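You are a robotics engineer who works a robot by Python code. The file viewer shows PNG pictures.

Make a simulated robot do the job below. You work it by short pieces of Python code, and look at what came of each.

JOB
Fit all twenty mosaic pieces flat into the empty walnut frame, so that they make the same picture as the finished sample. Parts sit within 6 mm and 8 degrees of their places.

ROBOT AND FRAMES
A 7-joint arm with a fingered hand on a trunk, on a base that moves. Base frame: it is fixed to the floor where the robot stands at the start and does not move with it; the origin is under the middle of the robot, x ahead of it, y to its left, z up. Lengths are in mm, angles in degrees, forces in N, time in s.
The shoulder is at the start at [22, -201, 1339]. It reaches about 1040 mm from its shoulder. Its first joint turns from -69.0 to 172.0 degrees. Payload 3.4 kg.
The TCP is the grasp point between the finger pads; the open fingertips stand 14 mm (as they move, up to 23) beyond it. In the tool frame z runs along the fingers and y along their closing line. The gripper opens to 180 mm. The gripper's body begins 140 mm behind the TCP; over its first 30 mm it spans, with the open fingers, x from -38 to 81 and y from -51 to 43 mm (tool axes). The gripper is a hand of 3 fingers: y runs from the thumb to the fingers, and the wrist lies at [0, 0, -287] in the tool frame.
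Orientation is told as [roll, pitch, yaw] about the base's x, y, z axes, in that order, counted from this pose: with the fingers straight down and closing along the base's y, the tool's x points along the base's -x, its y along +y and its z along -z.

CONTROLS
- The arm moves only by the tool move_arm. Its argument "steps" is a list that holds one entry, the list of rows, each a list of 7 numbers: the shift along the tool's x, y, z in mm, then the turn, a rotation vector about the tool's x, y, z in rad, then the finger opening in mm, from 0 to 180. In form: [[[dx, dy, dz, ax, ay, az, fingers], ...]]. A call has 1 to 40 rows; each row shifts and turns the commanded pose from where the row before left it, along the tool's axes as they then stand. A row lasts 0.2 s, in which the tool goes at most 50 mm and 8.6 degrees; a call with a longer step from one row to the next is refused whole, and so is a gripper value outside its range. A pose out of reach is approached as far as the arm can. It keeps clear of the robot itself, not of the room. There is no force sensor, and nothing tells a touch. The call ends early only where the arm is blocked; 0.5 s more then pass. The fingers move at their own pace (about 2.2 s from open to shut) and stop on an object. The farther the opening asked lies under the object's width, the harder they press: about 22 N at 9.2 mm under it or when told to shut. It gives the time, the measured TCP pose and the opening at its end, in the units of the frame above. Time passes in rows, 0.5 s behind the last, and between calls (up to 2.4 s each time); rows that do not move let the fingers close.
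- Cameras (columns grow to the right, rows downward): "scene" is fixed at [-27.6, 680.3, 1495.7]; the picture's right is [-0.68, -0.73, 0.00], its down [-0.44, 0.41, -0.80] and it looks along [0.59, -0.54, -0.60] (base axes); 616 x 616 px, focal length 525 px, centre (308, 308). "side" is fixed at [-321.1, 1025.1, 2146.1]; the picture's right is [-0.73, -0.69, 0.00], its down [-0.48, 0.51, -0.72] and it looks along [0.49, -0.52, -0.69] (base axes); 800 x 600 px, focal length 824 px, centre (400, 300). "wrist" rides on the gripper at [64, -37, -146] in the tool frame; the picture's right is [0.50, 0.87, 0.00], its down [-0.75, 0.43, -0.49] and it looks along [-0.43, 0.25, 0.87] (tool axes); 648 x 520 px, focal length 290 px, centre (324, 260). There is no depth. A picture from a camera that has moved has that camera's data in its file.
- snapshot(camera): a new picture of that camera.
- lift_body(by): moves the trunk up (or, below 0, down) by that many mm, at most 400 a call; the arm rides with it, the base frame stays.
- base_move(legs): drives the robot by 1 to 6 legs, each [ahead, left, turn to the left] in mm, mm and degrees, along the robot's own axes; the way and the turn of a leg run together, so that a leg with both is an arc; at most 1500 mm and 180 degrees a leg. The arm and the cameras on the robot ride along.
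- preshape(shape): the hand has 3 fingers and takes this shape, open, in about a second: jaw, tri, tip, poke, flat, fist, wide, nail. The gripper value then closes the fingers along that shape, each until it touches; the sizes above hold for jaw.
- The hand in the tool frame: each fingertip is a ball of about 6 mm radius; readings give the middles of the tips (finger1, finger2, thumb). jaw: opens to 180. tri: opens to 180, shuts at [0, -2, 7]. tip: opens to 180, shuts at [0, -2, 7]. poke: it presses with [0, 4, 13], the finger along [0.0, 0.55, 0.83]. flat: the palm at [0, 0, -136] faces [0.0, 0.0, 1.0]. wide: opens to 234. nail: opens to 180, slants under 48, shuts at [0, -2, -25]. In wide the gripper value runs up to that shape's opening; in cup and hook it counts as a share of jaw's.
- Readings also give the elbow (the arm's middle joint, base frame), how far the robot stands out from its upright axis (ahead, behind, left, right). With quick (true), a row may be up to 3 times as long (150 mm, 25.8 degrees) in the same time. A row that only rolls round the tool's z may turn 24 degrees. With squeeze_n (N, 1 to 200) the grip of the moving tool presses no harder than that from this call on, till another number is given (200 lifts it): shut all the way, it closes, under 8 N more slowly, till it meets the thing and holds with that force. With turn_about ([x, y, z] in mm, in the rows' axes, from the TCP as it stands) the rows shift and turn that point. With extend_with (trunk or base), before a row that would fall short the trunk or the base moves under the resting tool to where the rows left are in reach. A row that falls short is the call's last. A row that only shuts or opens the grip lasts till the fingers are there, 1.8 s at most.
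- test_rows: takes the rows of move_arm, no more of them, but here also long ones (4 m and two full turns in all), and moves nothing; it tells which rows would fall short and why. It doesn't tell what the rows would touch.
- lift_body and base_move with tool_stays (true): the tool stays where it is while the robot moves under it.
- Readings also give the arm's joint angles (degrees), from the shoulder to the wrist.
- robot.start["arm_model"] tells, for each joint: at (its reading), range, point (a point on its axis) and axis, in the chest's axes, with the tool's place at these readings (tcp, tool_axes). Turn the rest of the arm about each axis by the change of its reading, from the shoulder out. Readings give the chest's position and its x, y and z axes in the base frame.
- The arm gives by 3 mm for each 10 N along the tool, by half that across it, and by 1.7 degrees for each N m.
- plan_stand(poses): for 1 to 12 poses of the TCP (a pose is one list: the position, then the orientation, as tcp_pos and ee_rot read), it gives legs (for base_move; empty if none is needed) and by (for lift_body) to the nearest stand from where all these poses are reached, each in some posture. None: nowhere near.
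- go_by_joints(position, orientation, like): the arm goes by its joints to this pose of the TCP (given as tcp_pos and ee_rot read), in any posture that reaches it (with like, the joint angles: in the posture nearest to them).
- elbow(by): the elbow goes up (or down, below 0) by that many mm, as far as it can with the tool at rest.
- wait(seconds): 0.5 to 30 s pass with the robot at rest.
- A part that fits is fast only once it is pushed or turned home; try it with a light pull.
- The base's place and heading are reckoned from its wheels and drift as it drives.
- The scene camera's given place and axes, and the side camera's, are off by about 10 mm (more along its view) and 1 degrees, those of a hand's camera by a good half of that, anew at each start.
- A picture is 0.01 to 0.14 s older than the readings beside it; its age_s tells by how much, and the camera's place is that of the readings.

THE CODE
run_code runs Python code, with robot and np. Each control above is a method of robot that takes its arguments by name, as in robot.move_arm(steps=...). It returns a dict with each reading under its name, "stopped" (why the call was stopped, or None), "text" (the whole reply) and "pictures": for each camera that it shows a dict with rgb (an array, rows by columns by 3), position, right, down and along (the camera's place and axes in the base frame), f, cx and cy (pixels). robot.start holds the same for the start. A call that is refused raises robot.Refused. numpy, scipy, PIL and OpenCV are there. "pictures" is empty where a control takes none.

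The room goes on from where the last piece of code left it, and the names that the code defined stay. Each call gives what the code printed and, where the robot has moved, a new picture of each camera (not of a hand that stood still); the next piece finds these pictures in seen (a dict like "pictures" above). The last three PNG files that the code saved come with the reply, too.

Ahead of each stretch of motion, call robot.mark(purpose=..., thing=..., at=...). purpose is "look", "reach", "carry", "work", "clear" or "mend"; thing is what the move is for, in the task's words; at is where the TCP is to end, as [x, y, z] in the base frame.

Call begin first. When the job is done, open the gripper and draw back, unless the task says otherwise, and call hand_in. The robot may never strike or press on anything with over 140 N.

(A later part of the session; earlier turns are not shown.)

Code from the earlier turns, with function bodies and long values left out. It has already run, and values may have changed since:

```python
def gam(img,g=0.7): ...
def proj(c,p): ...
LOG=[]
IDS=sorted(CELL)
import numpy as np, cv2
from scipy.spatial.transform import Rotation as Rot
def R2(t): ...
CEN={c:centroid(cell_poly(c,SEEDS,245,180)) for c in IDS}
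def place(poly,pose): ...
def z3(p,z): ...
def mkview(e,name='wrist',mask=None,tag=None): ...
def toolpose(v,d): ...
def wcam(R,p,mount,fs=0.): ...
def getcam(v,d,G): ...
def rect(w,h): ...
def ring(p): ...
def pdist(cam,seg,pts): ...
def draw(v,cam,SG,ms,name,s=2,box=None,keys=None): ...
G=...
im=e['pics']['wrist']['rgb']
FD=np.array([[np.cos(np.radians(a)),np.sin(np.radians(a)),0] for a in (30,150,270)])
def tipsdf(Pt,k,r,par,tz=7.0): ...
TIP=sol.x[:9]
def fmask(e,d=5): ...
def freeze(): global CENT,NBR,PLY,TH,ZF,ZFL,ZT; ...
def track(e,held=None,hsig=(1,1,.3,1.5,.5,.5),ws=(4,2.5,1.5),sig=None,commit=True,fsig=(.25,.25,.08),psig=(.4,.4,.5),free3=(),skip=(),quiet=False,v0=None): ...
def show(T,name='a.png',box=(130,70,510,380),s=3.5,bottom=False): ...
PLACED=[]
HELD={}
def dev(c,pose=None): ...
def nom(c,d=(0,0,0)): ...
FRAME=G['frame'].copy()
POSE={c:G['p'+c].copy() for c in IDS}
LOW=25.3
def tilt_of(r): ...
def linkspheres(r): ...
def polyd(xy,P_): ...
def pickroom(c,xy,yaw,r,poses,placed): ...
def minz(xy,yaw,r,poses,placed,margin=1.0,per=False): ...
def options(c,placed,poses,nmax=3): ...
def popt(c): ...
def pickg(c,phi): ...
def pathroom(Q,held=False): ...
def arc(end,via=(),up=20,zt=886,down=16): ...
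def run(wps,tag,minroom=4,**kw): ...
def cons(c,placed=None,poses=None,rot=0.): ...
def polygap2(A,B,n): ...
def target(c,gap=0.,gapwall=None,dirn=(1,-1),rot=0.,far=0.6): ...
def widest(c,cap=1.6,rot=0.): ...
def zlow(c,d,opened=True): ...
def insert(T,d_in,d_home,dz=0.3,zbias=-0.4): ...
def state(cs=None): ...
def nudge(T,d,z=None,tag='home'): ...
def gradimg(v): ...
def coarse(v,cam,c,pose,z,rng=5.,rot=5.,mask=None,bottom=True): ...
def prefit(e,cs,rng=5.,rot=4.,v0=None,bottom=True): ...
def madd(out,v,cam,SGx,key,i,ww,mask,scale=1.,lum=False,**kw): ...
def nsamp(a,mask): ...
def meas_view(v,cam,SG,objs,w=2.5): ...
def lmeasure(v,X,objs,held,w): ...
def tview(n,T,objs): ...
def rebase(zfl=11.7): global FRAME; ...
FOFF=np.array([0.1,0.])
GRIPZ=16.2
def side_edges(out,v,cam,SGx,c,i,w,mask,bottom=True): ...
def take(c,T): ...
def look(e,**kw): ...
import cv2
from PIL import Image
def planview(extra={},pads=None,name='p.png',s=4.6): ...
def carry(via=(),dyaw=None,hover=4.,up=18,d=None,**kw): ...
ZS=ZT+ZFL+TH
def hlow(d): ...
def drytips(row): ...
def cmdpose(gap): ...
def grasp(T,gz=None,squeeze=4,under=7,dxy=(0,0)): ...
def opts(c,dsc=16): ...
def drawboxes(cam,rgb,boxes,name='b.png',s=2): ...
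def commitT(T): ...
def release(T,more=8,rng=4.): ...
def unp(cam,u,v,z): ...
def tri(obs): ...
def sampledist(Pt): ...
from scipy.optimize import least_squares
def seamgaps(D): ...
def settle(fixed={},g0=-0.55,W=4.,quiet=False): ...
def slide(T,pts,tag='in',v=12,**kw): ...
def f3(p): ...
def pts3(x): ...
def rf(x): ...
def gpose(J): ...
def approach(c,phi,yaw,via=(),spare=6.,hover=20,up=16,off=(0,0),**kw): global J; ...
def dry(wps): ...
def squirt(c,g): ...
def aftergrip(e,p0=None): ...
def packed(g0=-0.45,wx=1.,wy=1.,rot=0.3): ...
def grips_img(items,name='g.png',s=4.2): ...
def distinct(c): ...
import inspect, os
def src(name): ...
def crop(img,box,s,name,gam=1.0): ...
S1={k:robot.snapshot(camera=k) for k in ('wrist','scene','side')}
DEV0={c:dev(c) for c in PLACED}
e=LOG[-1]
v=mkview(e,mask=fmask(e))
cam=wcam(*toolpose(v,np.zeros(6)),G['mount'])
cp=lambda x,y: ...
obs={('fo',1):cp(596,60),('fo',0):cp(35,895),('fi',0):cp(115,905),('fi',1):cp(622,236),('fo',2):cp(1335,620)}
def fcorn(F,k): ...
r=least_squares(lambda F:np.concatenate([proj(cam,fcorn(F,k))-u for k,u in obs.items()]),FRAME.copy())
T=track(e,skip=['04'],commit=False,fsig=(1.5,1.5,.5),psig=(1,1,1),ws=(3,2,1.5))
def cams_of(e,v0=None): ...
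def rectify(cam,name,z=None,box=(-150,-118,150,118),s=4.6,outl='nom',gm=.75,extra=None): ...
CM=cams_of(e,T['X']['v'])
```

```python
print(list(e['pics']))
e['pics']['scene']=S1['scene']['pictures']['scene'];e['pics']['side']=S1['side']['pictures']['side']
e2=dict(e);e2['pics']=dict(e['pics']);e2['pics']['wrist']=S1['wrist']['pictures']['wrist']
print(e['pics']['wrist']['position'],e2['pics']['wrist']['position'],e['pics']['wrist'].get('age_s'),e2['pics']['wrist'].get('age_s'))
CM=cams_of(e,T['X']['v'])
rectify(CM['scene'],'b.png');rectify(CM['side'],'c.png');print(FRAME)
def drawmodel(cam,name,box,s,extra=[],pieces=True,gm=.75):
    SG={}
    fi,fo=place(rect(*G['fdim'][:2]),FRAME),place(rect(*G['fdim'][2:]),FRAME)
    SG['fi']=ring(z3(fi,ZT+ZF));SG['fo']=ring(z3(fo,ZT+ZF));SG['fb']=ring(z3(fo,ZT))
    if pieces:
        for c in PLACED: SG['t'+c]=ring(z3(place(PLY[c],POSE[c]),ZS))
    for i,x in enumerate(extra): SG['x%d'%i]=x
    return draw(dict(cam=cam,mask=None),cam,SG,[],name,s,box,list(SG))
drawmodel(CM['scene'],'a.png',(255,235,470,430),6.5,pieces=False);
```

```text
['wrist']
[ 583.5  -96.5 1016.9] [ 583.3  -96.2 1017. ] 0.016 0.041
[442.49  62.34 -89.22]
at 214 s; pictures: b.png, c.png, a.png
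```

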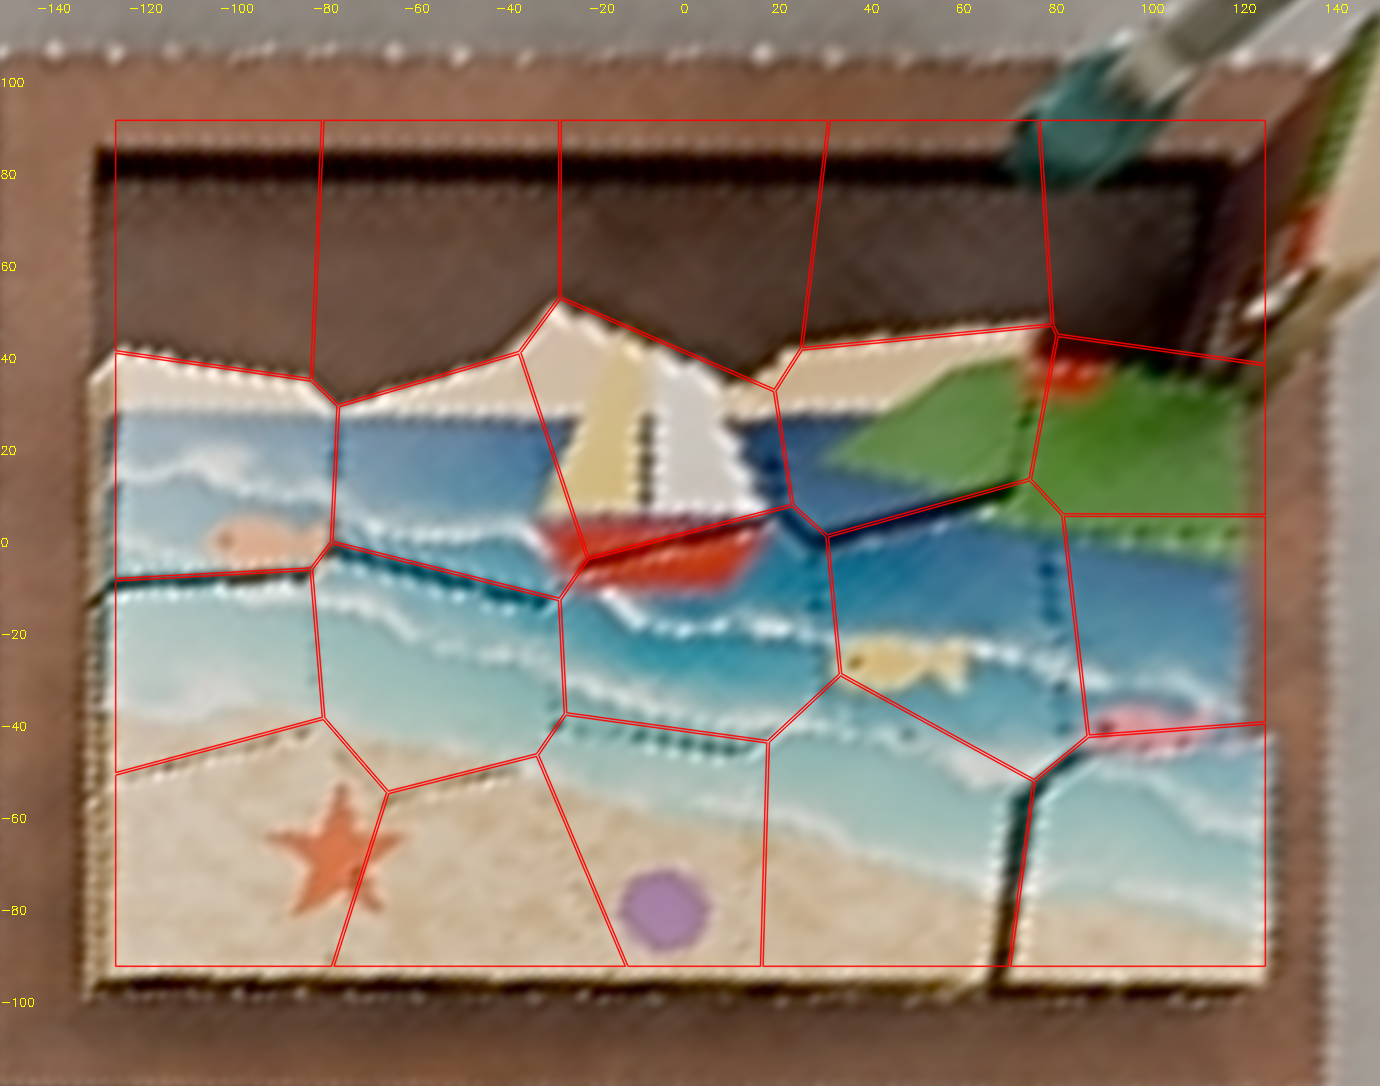

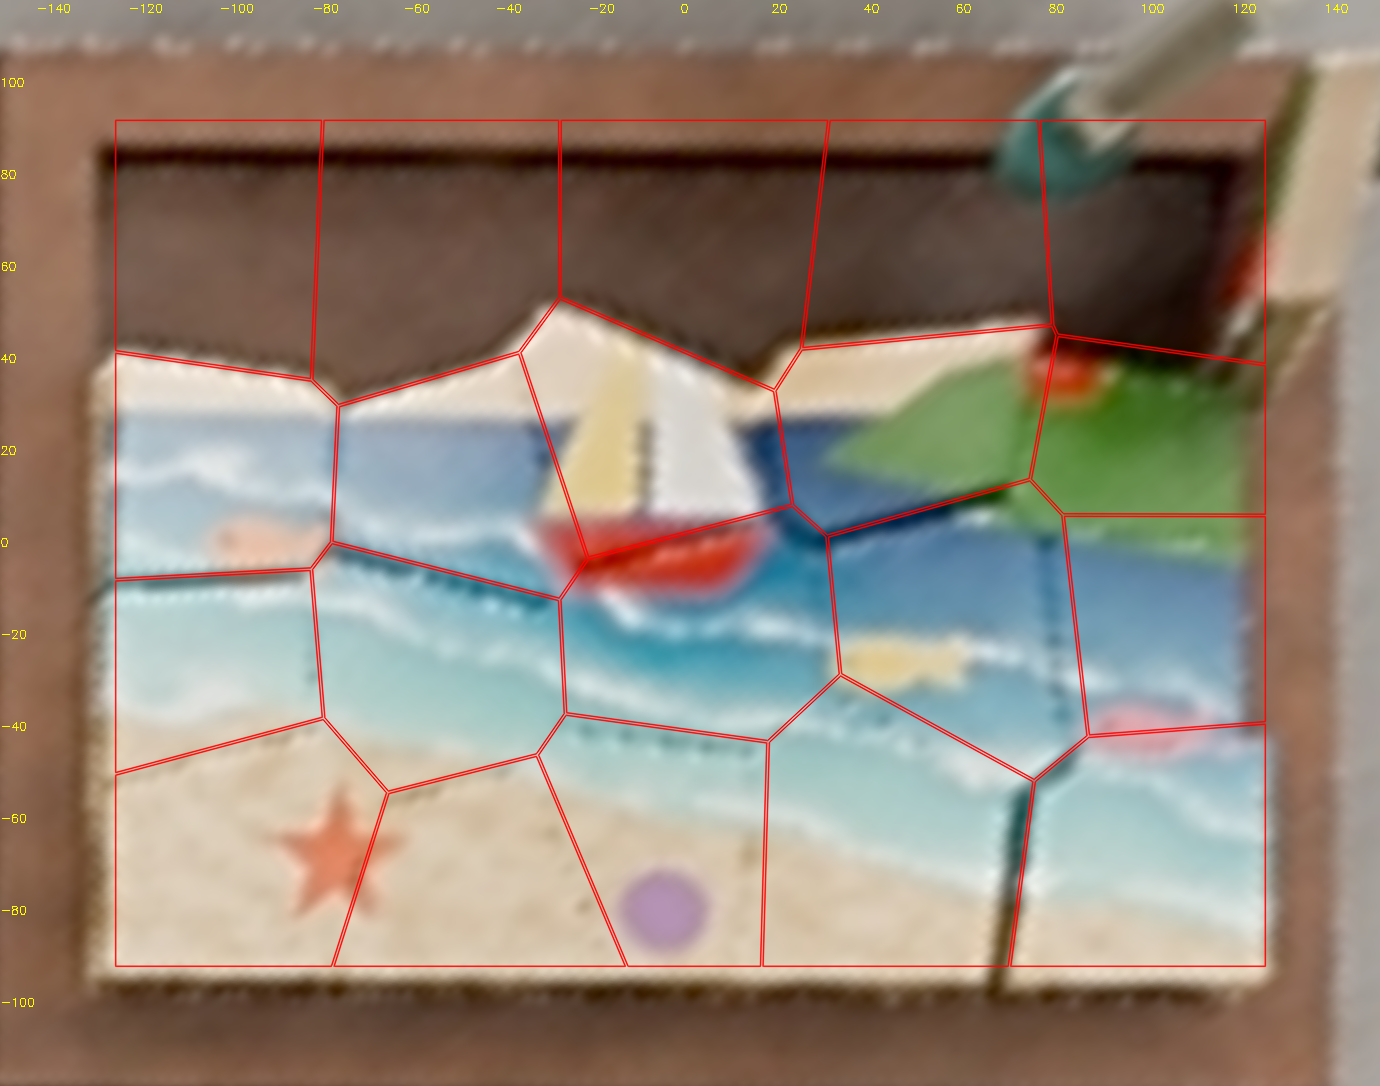

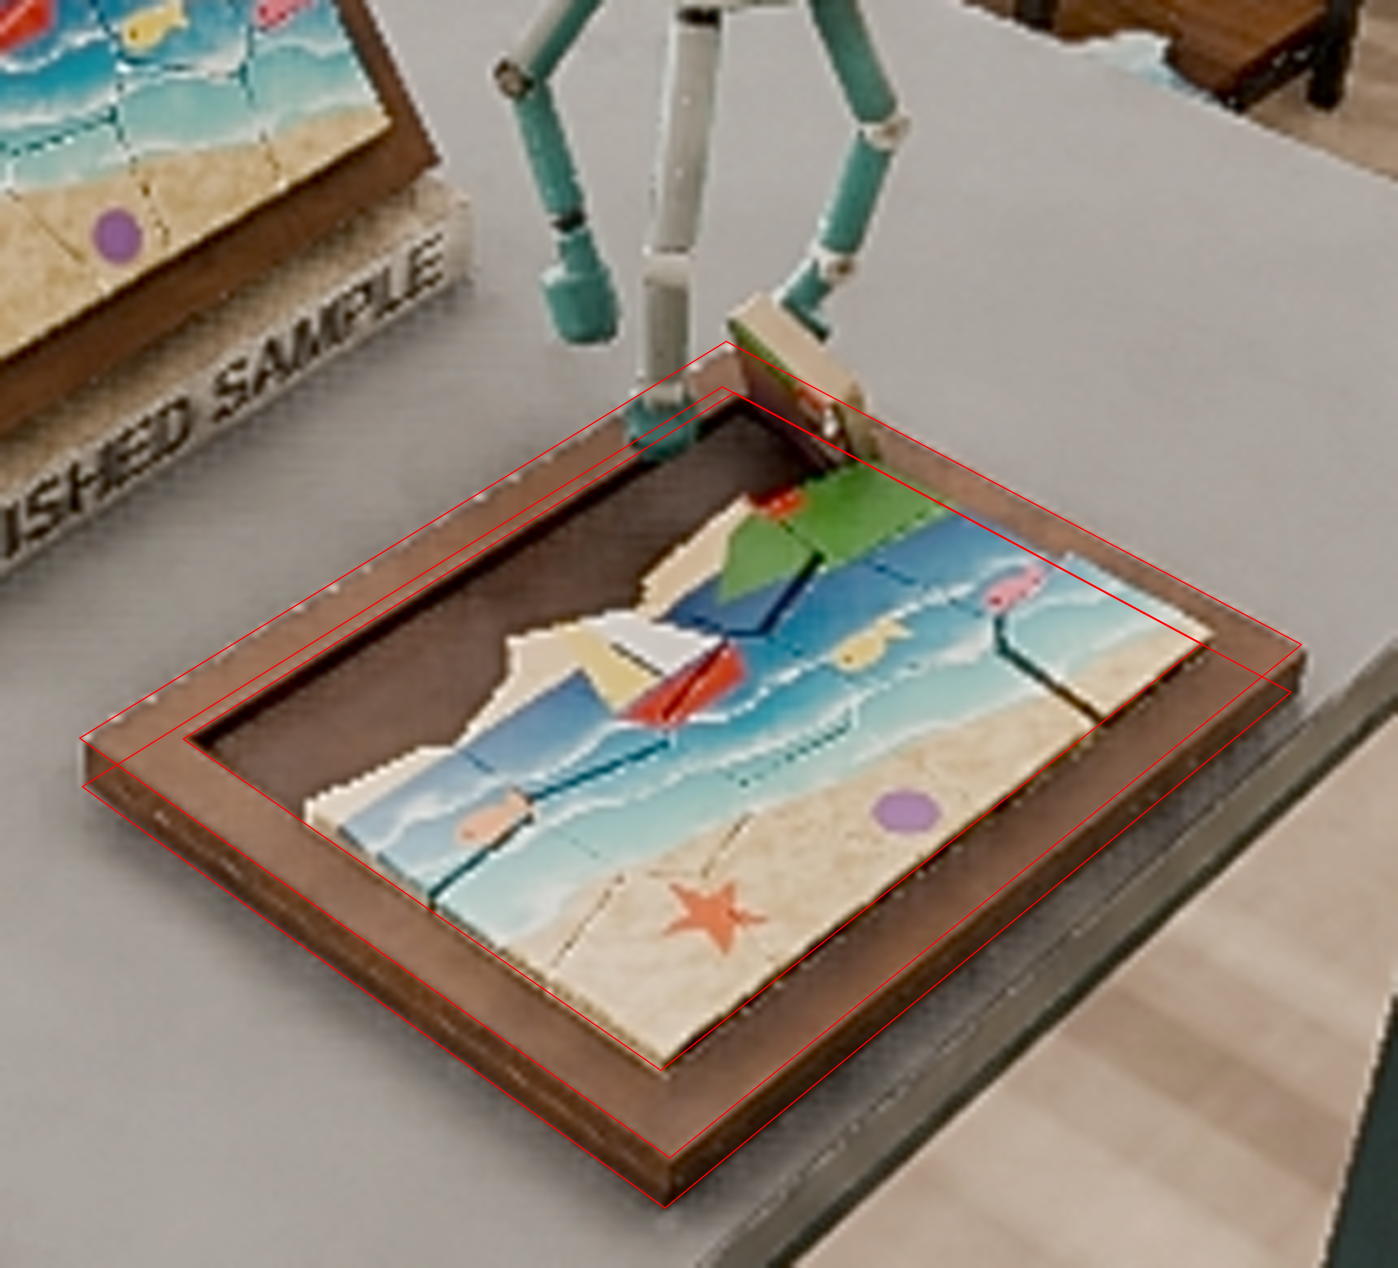

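```python
def body(c,x):
    R=Rot.from_rotvec(x[3:]).as_matrix();return z3(PLY[c],0)@R.T+x[:3],z3(PLY[c],-TH)@R.T+x[:3],R
def bodysegs(c,x):
    t,b,_=body(c,x);return np.concatenate([ring(t),ring(b),np.stack([t,b],1)])
cw=lambda x,y:np.array([170+x/3.4,130+y/3.4]);cs=lambda x,y:np.array([255+x/6.5,235+y/6.5]);cd=lambda x,y:np.array([355+x/7,245+y/7])
OB=[('wrist',0,2,cw(603,485),1),('wrist',1,2,cw(682,458),1),('wrist',1,3,cw(838,555),1),('wrist',0,3,cw(775,577),1),('wrist',1,0,cw(849,378),1),
    ('scene',0,2,cs(728,322),1),('scene',1,2,cs(765,292),1),('scene',1,3,cs(860,388),1),('side',0,2,cd(678,305),1),('side',1,2,cd(712,278),1),('side',1,3,cd(820,372),1)]
OL=[('wrist',0,1,cw(628,335)),('wrist',1,1,cw(689,345))]
def rf04(x):
    B=body('04',x);r=[(proj(CM[n],B[f][i])-u)*w for n,f,i,u,w in OB]
    r+=[pdist(CM[n],ring(B[f])[i][None],u[None,None])[0] for n,f,i,u in OL];return np.concatenate(r)
best=None
for k in range(40):
    r=least_squares(rf04,np.r_[505,-45,850,Rot.random(random_state=k).as_rotvec()])
    if best is None or r.cost<best.cost: best=r
X04=best.x;print(X04,best.cost,np.round(best.fun,1))
t,b,R=body('04',X04)
def tof(P_): return np.c_[(P_[:,:2]-FRAME[:2])@R2(FRAME[2]),P_[:,2]-ZT-ZFL]
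print('top face (frame axes, h over floor)\n',tof(t),'\nunderside\n',tof(b));print('normal',np.r_[R[:2,2]@R2(FRAME[2]),R[2,2]],'com',tof((t.mean(0)/2+b.mean(0)/2)[None]))
tips=np.array(e['fingertips'])@T['R'].T+T['p'];print('tips',tof(tips),'tcp',tof(T['p'][None]))
drawmodel(CM['wrist'],'a.png',(320,170,460,320),9,[bodysegs('04',X04)],pieces=False);drawmodel(CM['scene'],'b.png',(330,260,410,330),16,[bodysegs('04',X04)],pieces=False);drawmodel(CM['side'],'c.png',(420,260,500,330),16,[bodysegs('04',X04)],pieces=False);
```

```text
[500.34 -44.06 849.79  -1.99   0.04  -0.24] 10.832186630728623 [ 2.5  0.3 -1.8 -0.1  0.3  0.1  0.1 -0.5 -1.  -0.  -0.4 -0.5 -1.   0.1 -0.9 -0.4 -0.2 -0.1 -0.5 -0.3 -2.1  0.  -1.8  0.4]
top face (frame axes, h over floor)
 [[114.41  35.2    0.71]
 [121.66  83.01   8.02]
 [ 99.41  79.09  55.75]
 [ 95.41  35.52  43.28]
 [ 96.12  34.77  41.31]] 
underside
 [[126.88  32.45   6.3 ]
 [134.13  80.26  13.6 ]
 [111.87  76.35  61.34]
 [107.87  32.78  48.87]
 [108.59  32.03  46.9 ]]
normal [-0.89  0.2  -0.4 ] com [[111.64  52.15  32.61]]
tips [[123.26  86.38  41.08]
 [ 74.75  82.12  40.34]
 [ 96.13 129.66  40.5 ]] tcp [[99.16 98.75 47.87]]
at 214 s; pictures: a.png, b.png, c.png
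```

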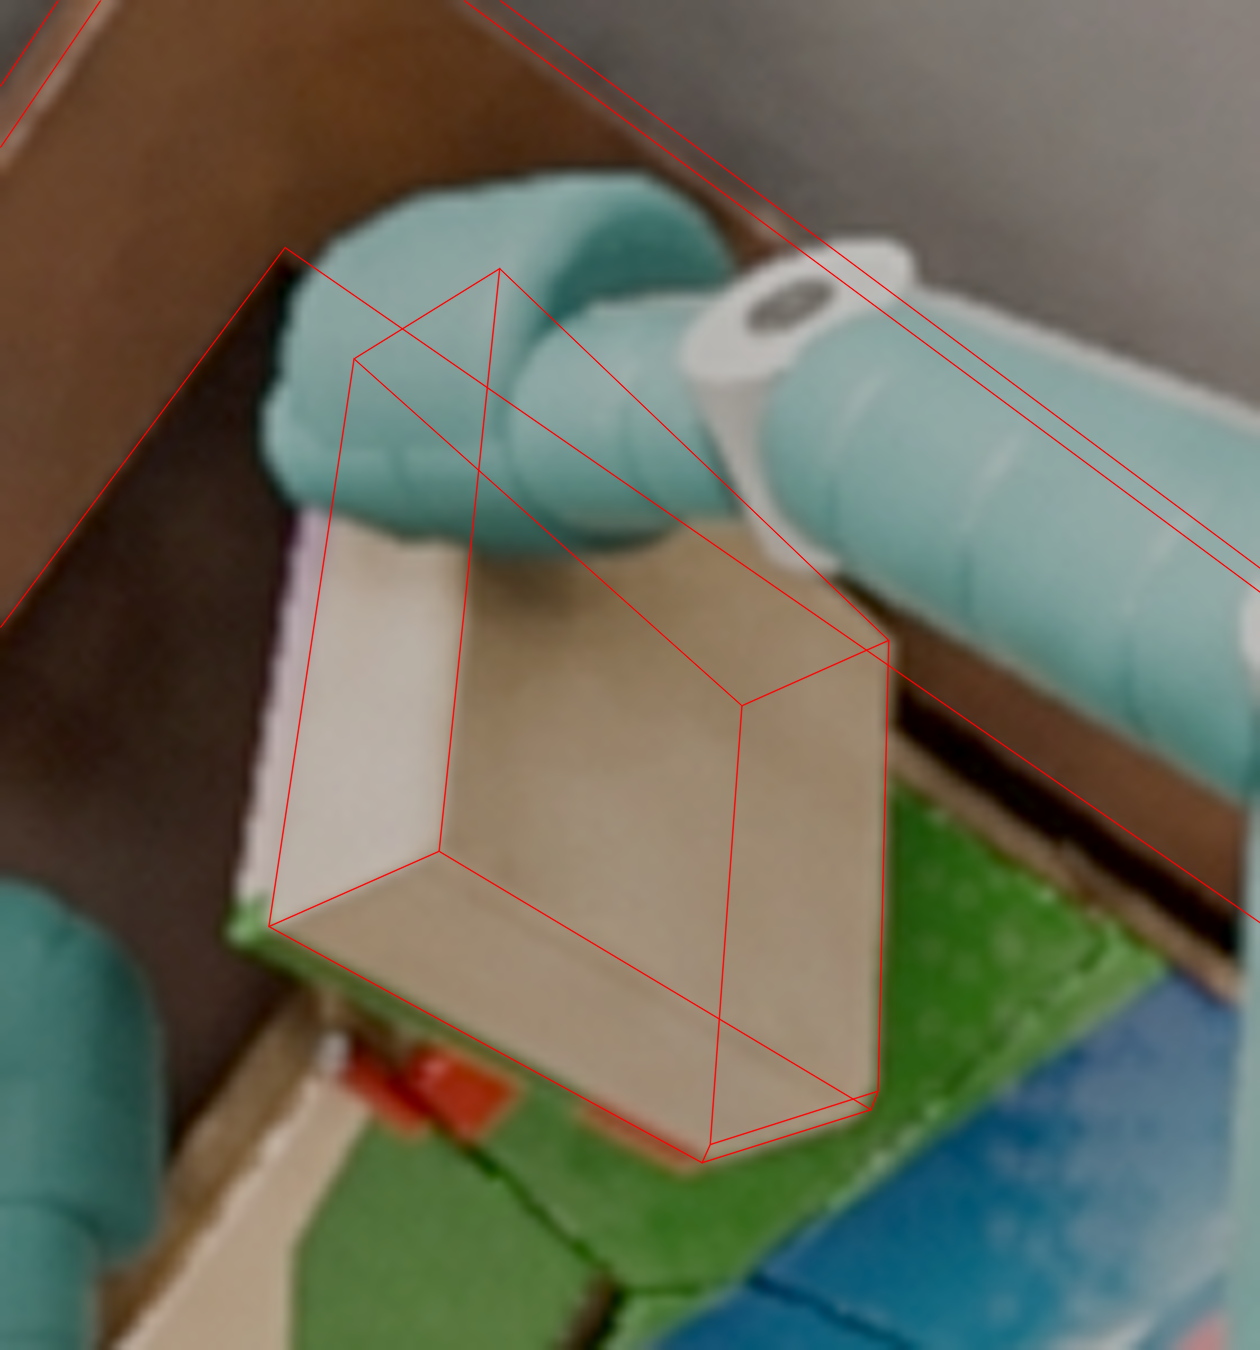

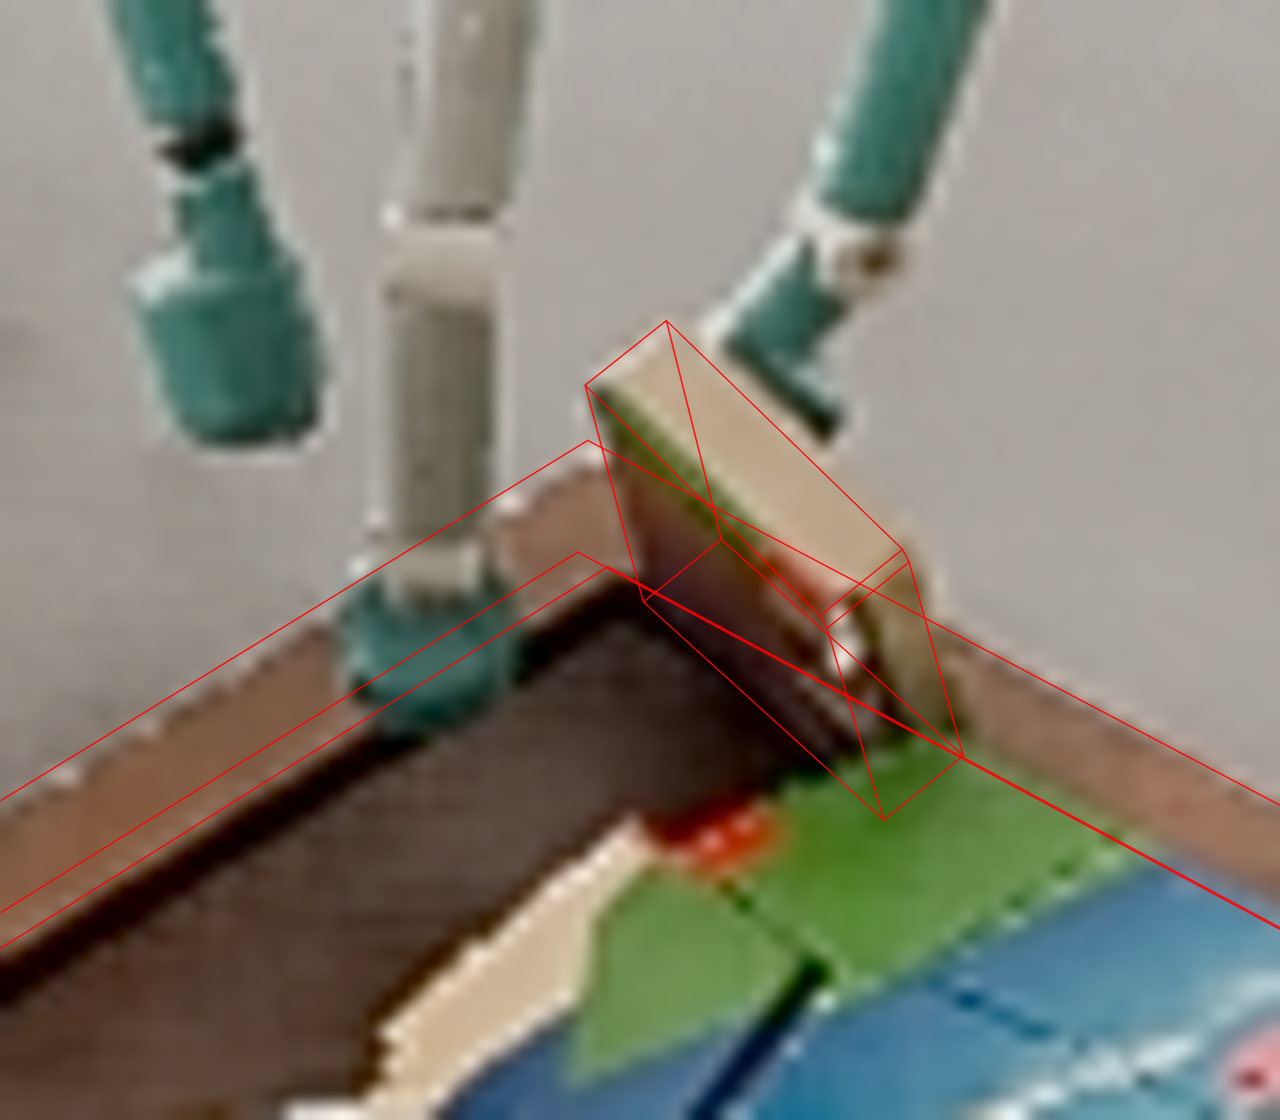

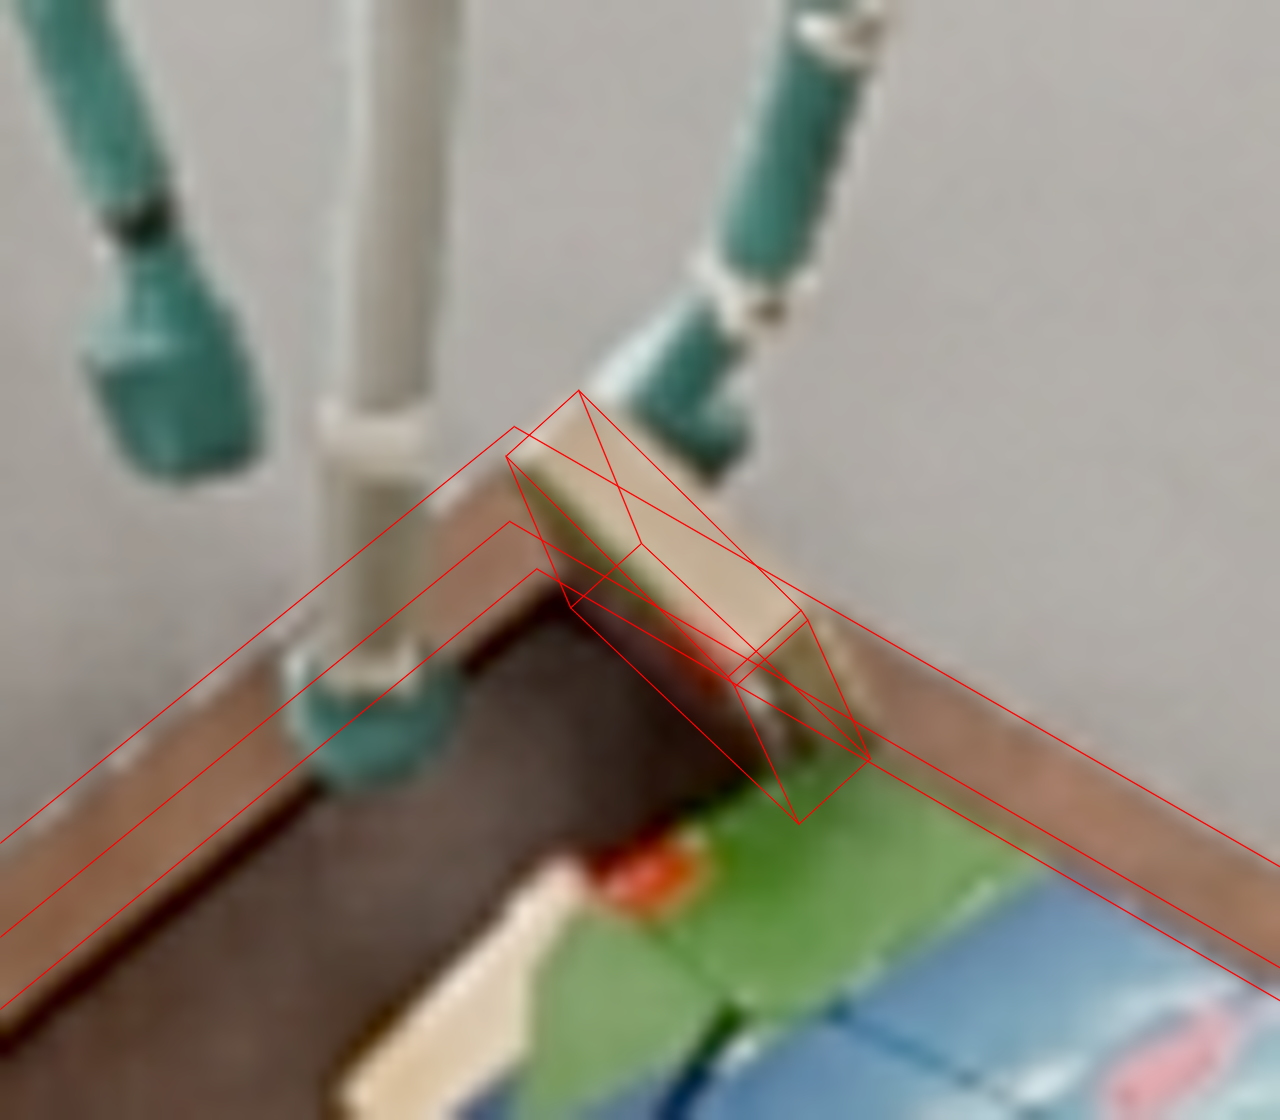

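```python
import dis
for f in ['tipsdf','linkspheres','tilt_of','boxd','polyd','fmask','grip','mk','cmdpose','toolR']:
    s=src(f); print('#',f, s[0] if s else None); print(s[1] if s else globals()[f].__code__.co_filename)
print(TIP,FOFF,LOW,GRIPZ)
print(np.round(linkspheres(30.25),1))
for l in LOG[-14:]: print(l['tag'],l['tcp_pos'],np.round(np.array(l['tcp_pos'])-l['cmd']['p'],1) if 'cmd' in l else '',l['finger_gap'],l['cmd']['gap'] if 'cmd' in l else '',l['fingertips'])
print(sorted(os.listdir('.'))[:80])
```

```text
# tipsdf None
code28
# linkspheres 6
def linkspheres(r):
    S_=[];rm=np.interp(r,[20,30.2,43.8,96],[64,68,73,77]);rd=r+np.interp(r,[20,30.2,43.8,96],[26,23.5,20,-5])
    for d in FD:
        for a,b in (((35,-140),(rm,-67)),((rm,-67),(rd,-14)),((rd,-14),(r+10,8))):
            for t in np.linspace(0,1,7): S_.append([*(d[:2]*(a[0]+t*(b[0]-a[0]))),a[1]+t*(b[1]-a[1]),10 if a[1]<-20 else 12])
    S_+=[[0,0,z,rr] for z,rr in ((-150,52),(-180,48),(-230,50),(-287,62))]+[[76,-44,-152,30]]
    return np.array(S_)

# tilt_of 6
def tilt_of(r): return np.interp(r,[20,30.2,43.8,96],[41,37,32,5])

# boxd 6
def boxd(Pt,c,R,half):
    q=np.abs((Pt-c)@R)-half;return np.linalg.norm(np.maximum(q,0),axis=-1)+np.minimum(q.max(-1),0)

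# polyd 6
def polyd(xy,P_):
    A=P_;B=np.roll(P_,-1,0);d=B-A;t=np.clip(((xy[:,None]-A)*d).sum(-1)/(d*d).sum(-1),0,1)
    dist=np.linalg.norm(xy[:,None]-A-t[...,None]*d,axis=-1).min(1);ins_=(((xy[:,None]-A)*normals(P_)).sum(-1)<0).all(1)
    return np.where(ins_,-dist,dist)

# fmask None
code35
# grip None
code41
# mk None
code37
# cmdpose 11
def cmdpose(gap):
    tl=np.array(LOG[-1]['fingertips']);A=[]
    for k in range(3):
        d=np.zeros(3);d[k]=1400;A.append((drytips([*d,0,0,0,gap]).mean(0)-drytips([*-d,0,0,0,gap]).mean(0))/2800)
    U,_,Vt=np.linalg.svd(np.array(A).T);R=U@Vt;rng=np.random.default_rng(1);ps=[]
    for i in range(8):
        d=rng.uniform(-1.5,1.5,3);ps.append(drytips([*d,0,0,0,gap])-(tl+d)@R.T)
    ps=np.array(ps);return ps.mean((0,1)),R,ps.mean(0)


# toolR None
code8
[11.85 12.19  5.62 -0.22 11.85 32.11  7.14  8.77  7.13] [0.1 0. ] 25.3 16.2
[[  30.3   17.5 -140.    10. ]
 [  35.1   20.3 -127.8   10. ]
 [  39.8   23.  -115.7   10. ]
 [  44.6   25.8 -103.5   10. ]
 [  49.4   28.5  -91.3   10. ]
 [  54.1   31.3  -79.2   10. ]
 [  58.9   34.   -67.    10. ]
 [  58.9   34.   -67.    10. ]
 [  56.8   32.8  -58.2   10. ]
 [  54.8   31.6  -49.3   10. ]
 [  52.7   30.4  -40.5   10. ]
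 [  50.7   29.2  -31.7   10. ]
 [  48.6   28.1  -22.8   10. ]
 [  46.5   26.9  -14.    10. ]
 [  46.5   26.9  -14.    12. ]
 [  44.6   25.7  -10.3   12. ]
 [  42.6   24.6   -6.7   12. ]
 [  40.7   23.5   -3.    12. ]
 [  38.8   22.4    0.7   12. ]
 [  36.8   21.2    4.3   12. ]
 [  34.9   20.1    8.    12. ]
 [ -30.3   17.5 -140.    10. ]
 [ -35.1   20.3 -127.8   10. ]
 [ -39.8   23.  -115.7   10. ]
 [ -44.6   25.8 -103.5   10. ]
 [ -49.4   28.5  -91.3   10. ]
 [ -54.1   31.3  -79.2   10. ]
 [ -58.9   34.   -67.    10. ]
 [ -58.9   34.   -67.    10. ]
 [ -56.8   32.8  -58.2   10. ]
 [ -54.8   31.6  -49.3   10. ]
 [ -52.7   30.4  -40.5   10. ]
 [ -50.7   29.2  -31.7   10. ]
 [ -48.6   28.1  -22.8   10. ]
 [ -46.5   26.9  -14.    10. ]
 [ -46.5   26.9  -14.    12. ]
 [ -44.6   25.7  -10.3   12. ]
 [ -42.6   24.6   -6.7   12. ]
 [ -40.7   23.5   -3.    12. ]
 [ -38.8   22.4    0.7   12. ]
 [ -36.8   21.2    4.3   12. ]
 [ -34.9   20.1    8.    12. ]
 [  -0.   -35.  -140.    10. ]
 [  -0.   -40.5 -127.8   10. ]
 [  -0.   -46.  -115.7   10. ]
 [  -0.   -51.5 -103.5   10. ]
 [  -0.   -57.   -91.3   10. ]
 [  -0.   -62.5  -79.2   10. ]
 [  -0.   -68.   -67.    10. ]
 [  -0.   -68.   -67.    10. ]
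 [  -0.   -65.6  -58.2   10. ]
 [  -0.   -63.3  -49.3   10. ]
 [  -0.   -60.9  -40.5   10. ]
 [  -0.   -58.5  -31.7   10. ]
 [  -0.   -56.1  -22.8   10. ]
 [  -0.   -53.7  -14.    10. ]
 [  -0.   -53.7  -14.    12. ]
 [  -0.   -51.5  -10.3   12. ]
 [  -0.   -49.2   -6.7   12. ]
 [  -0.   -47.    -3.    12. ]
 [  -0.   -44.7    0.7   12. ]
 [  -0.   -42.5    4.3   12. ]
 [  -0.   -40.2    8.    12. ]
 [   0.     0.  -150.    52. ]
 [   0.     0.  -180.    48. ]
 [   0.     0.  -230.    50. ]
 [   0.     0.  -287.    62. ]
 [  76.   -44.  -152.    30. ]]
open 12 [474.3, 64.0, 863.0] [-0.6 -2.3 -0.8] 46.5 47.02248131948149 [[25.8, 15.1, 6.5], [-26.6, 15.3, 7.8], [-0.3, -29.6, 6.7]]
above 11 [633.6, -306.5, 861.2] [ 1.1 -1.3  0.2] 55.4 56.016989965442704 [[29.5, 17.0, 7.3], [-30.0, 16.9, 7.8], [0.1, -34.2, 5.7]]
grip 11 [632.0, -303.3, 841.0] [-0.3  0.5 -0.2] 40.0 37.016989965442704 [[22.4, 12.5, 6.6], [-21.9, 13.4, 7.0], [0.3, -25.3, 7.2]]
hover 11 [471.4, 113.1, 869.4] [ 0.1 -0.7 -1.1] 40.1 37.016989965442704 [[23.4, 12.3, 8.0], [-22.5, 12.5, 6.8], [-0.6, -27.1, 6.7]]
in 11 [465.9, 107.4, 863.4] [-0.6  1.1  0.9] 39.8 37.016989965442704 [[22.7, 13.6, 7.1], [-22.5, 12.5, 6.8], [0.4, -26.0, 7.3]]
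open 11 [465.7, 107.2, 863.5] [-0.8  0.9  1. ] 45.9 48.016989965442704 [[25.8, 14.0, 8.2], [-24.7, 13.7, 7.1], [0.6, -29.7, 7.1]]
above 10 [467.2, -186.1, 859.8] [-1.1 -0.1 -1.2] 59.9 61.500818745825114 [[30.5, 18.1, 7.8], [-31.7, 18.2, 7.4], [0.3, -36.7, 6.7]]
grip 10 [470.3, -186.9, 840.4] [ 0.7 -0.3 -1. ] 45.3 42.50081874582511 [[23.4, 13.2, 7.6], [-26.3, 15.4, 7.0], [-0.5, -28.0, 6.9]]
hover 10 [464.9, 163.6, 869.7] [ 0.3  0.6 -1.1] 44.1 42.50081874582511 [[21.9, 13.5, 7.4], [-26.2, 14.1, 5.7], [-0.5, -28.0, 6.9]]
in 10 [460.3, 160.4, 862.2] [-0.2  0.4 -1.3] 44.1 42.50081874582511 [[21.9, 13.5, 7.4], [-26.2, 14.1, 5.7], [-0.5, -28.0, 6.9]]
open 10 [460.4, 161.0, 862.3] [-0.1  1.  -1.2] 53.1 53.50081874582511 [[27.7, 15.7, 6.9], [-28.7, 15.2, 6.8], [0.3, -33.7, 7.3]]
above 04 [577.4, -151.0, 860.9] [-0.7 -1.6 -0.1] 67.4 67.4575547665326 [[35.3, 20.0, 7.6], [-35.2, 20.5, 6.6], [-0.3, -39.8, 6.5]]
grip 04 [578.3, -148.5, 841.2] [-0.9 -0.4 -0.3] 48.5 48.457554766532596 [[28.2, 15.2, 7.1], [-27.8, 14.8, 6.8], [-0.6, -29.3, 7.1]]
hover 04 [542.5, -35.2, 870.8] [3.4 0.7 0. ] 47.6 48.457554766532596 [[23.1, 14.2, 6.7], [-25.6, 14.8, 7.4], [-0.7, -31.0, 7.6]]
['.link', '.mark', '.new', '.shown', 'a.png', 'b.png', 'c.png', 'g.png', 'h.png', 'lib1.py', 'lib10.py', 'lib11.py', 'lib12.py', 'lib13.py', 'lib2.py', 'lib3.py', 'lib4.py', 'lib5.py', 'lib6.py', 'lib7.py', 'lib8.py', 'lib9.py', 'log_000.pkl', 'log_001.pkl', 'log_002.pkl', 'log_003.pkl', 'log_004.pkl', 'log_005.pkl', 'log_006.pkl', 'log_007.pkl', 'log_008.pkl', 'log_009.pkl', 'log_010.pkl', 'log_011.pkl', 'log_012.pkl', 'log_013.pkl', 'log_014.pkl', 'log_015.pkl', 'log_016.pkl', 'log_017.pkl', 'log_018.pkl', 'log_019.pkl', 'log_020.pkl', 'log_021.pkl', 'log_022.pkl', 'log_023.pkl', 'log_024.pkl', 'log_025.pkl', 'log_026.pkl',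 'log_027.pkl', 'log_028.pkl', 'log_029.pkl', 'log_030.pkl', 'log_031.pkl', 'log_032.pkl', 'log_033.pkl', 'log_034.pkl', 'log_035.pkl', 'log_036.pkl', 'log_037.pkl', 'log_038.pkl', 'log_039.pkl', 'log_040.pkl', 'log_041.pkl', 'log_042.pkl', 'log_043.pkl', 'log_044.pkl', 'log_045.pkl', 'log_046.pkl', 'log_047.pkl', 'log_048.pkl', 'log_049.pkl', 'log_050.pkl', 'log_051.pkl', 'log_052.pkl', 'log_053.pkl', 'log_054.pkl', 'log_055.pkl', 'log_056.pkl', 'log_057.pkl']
at 214 s; pictures: none, as the robot has not moved
```

```python
import matplotlib
def padsdf(Pt,k,r):
    par=TIP.copy();par[5]=tilt_of(r);return tipsdf(Pt,k,r,par)
ys=np.arange(-70,-10,.1);zs=np.arange(-25,30,.1);Y,Z=np.meshgrid(ys,zs)
Ds=padsdf(np.stack([0*Y,Y,Z],-1),2,30.25)
im=np.full(Ds.shape+(3,),255,np.uint8);im[Ds<0]=(0,160,150)
for y in range(-70,-10,10): cv2.line(im,(int((y+70)*10),0),(int((y+70)*10),im.shape[0]),(0,0,0));cv2.putText(im,str(y),(int((y+70)*10),12),0,.4,(0,0,0))
for z in range(-20,30,10): cv2.line(im,(0,int((z+25)*10)),(im.shape[1],int((z+25)*10)),(0,0,0));cv2.putText(im,str(z),(0,int((z+25)*10)),0,.4,(0,0,0))
Image.fromarray(im).save('a.png');print(FD)
```

```text
Traceback (most recent call last):
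  File "code166", line 1, in <module>
    import matplotlib
ModuleNotFoundError: No module named 'matplotlib'
at 214 s; pictures: none, as the robot has not moved
```

```python
def padsdf(Pt,k,r):
    par=TIP.copy();par[5]=tilt_of(r);return tipsdf(Pt,k,r,par)
ys=np.arange(-70,-10,.1);zs=np.arange(-25,30,.1);Y,Z=np.meshgrid(ys,zs)
Ds=padsdf(np.stack([0*Y,Y,Z],-1),2,30.25)
im=np.full(Ds.shape+(3,),255,np.uint8);im[Ds<0]=(0,160,150)
for y in range(-70,-10,10): cv2.line(im,(int((y+70)*10),0),(int((y+70)*10),im.shape[0]),(0,0,0));cv2.putText(im,str(y),(int((y+70)*10),12),0,.4,(0,0,0))
for z in range(-20,30,10): cv2.line(im,(0,int((z+25)*10)),(im.shape[1],int((z+25)*10)),(0,0,0));cv2.putText(im,str(z),(0,int((z+25)*10)),0,.4,(0,0,0))
Image.fromarray(im).save('a.png');print(FD)
def surfpts(c,st=1.):
    P_=PLY[c];g=np.stack(np.meshgrid(np.arange(-40,40,st),np.arange(-40,40,st)),-1).reshape(-1,2);g=g[polyd(g,P_)<0]
    ed=np.concatenate([a+np.linspace(0,1,int(np.hypot(*(b-a))/st)+2)[:,None]*(b-a) for a,b in zip(P_,np.roll(P_,-1,0))])
    return np.concatenate([z3(g,0),z3(g,-TH)]+[z3(ed,z) for z in np.linspace(0,-TH,int(TH/st)+1)])
SP04=surfpts('04',.7)
def contacts(x,R,p,rs,SP=SP04):
    W=SP@Rot.from_rotvec(x[3:]).as_matrix().T+x[:3];Pt=(W-p)@R;out=[]
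    for k in range(3):
        d=padsdf(Pt,k,rs[k]);i=d.argmin();out.append((d[i],SP[i],W[i],Pt[i]))
    return out
for o in contacts(X04,T['R'],T['p'],(27.5,30.25,30.25)): print(round(o[0],1),'piece pt',o[1],'frame',tof(o[2][None]),'tool',o[3])
```

```text
[[ 0.87  0.5   0.  ]
 [-0.87  0.5   0.  ]
 [-0.   -1.    0.  ]]
-6.0 piece pt [ 25.29   8.8  -13.93] frame [[127.1   79.03  28.68]] tool [26.37 21.91 19.05]
25.7 piece pt [ 16.  -15.5   0. ] frame [[103.02  70.89  43.67]] tool [ 1.75 28.1   3.99]
43.2 piece pt [25.29 -0.93  0.  ] frame [[110.54  81.05  31.89]] tool [10.   18.62 15.85]
at 214 s; pictures: a.png
```

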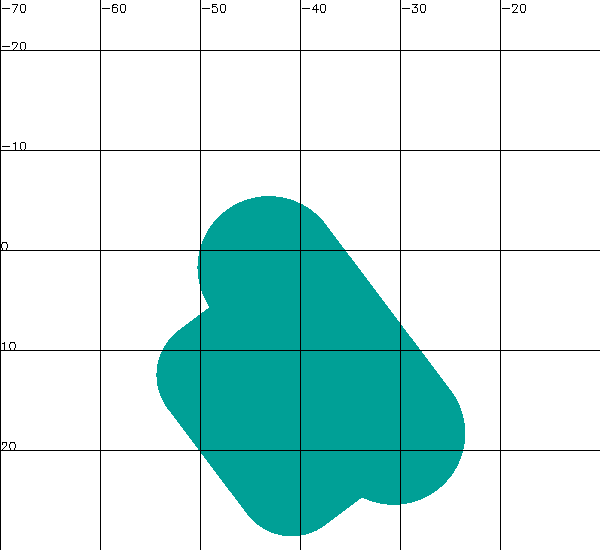

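```python
def capsdf(Pt,k,r):
    t=np.radians(tilt_of(r));d=FD[k];a=d*(r+0.3)+[0,0,18.3];b=a+21*(d*np.sin(t)-np.array([0,0,np.cos(t)]))
    s=np.clip((Pt-a)@(b-a)/441,0,1);return np.linalg.norm(Pt-a-s[...,None]*(b-a),axis=-1)-7.1
W=SP04@Rot.from_rotvec(X04[3:]).as_matrix().T+X04[:3];Pt=(W-T['p'])@T['R']
d=capsdf(Pt,0,27.5);print('capsule',d.min(),SP04[d.argmin()],Pt[d.argmin()])
# silhouettes of the pad model
def silh(cam,R,p,rs,img,box,s,fn=padsdf,col=(0,0,255)):
    xs=(np.arange((box[2]-box[0])*2)+.5)/2+box[0];ys=(np.arange((box[3]-box[1])*2)+.5)/2+box[1];U,V=np.meshgrid(xs,ys)
    D=cam['along']+((U-cam['cx'])/cam['f'])[...,None]*cam['right']+((V-cam['cy'])/cam['f'])[...,None]*cam['down'];D/=np.linalg.norm(D,axis=-1,keepdims=True)
    o=(cam['position']-p)@R;D=D@R
    for k in range(3):
        t0=np.linalg.norm(FD[k]*(rs[k]+8)+[0,0,10]-o);m=np.min([fn(o+D*t,k,rs[k]) for t in np.arange(t0-25,t0+25,1.)],0)
        m=cv2.resize(m.astype(np.float32),img.shape[1::-1],interpolation=cv2.INTER_LINEAR)
        cs_,_=cv2.findContours((m<0).astype(np.uint8),cv2.RETR_LIST,cv2.CHAIN_APPROX_SIMPLE);cv2.drawContours(img,cs_,-1,col,1)
    return img
for n,box,s,fn_ in (('wrist',(290,170,460,330),8,'a.png'),('scene',(330,260,410,330),16,'b.png'),('side',(420,260,500,330),16,'c.png')):
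    im=drawmodel(CM[n],None,box,s,[bodysegs('04',X04)],pieces=False)
    Image.fromarray(silh(CM[n],T['R'],T['p'],(27.5,30.25,30.25),im,box,s)).save(fn_)
```

```text
capsule -0.08519383000118008 [ 25.29   4.63 -13.93] [24.59 22.06 15.27]
at 214 s; pictures: a.png, b.png, c.png
```

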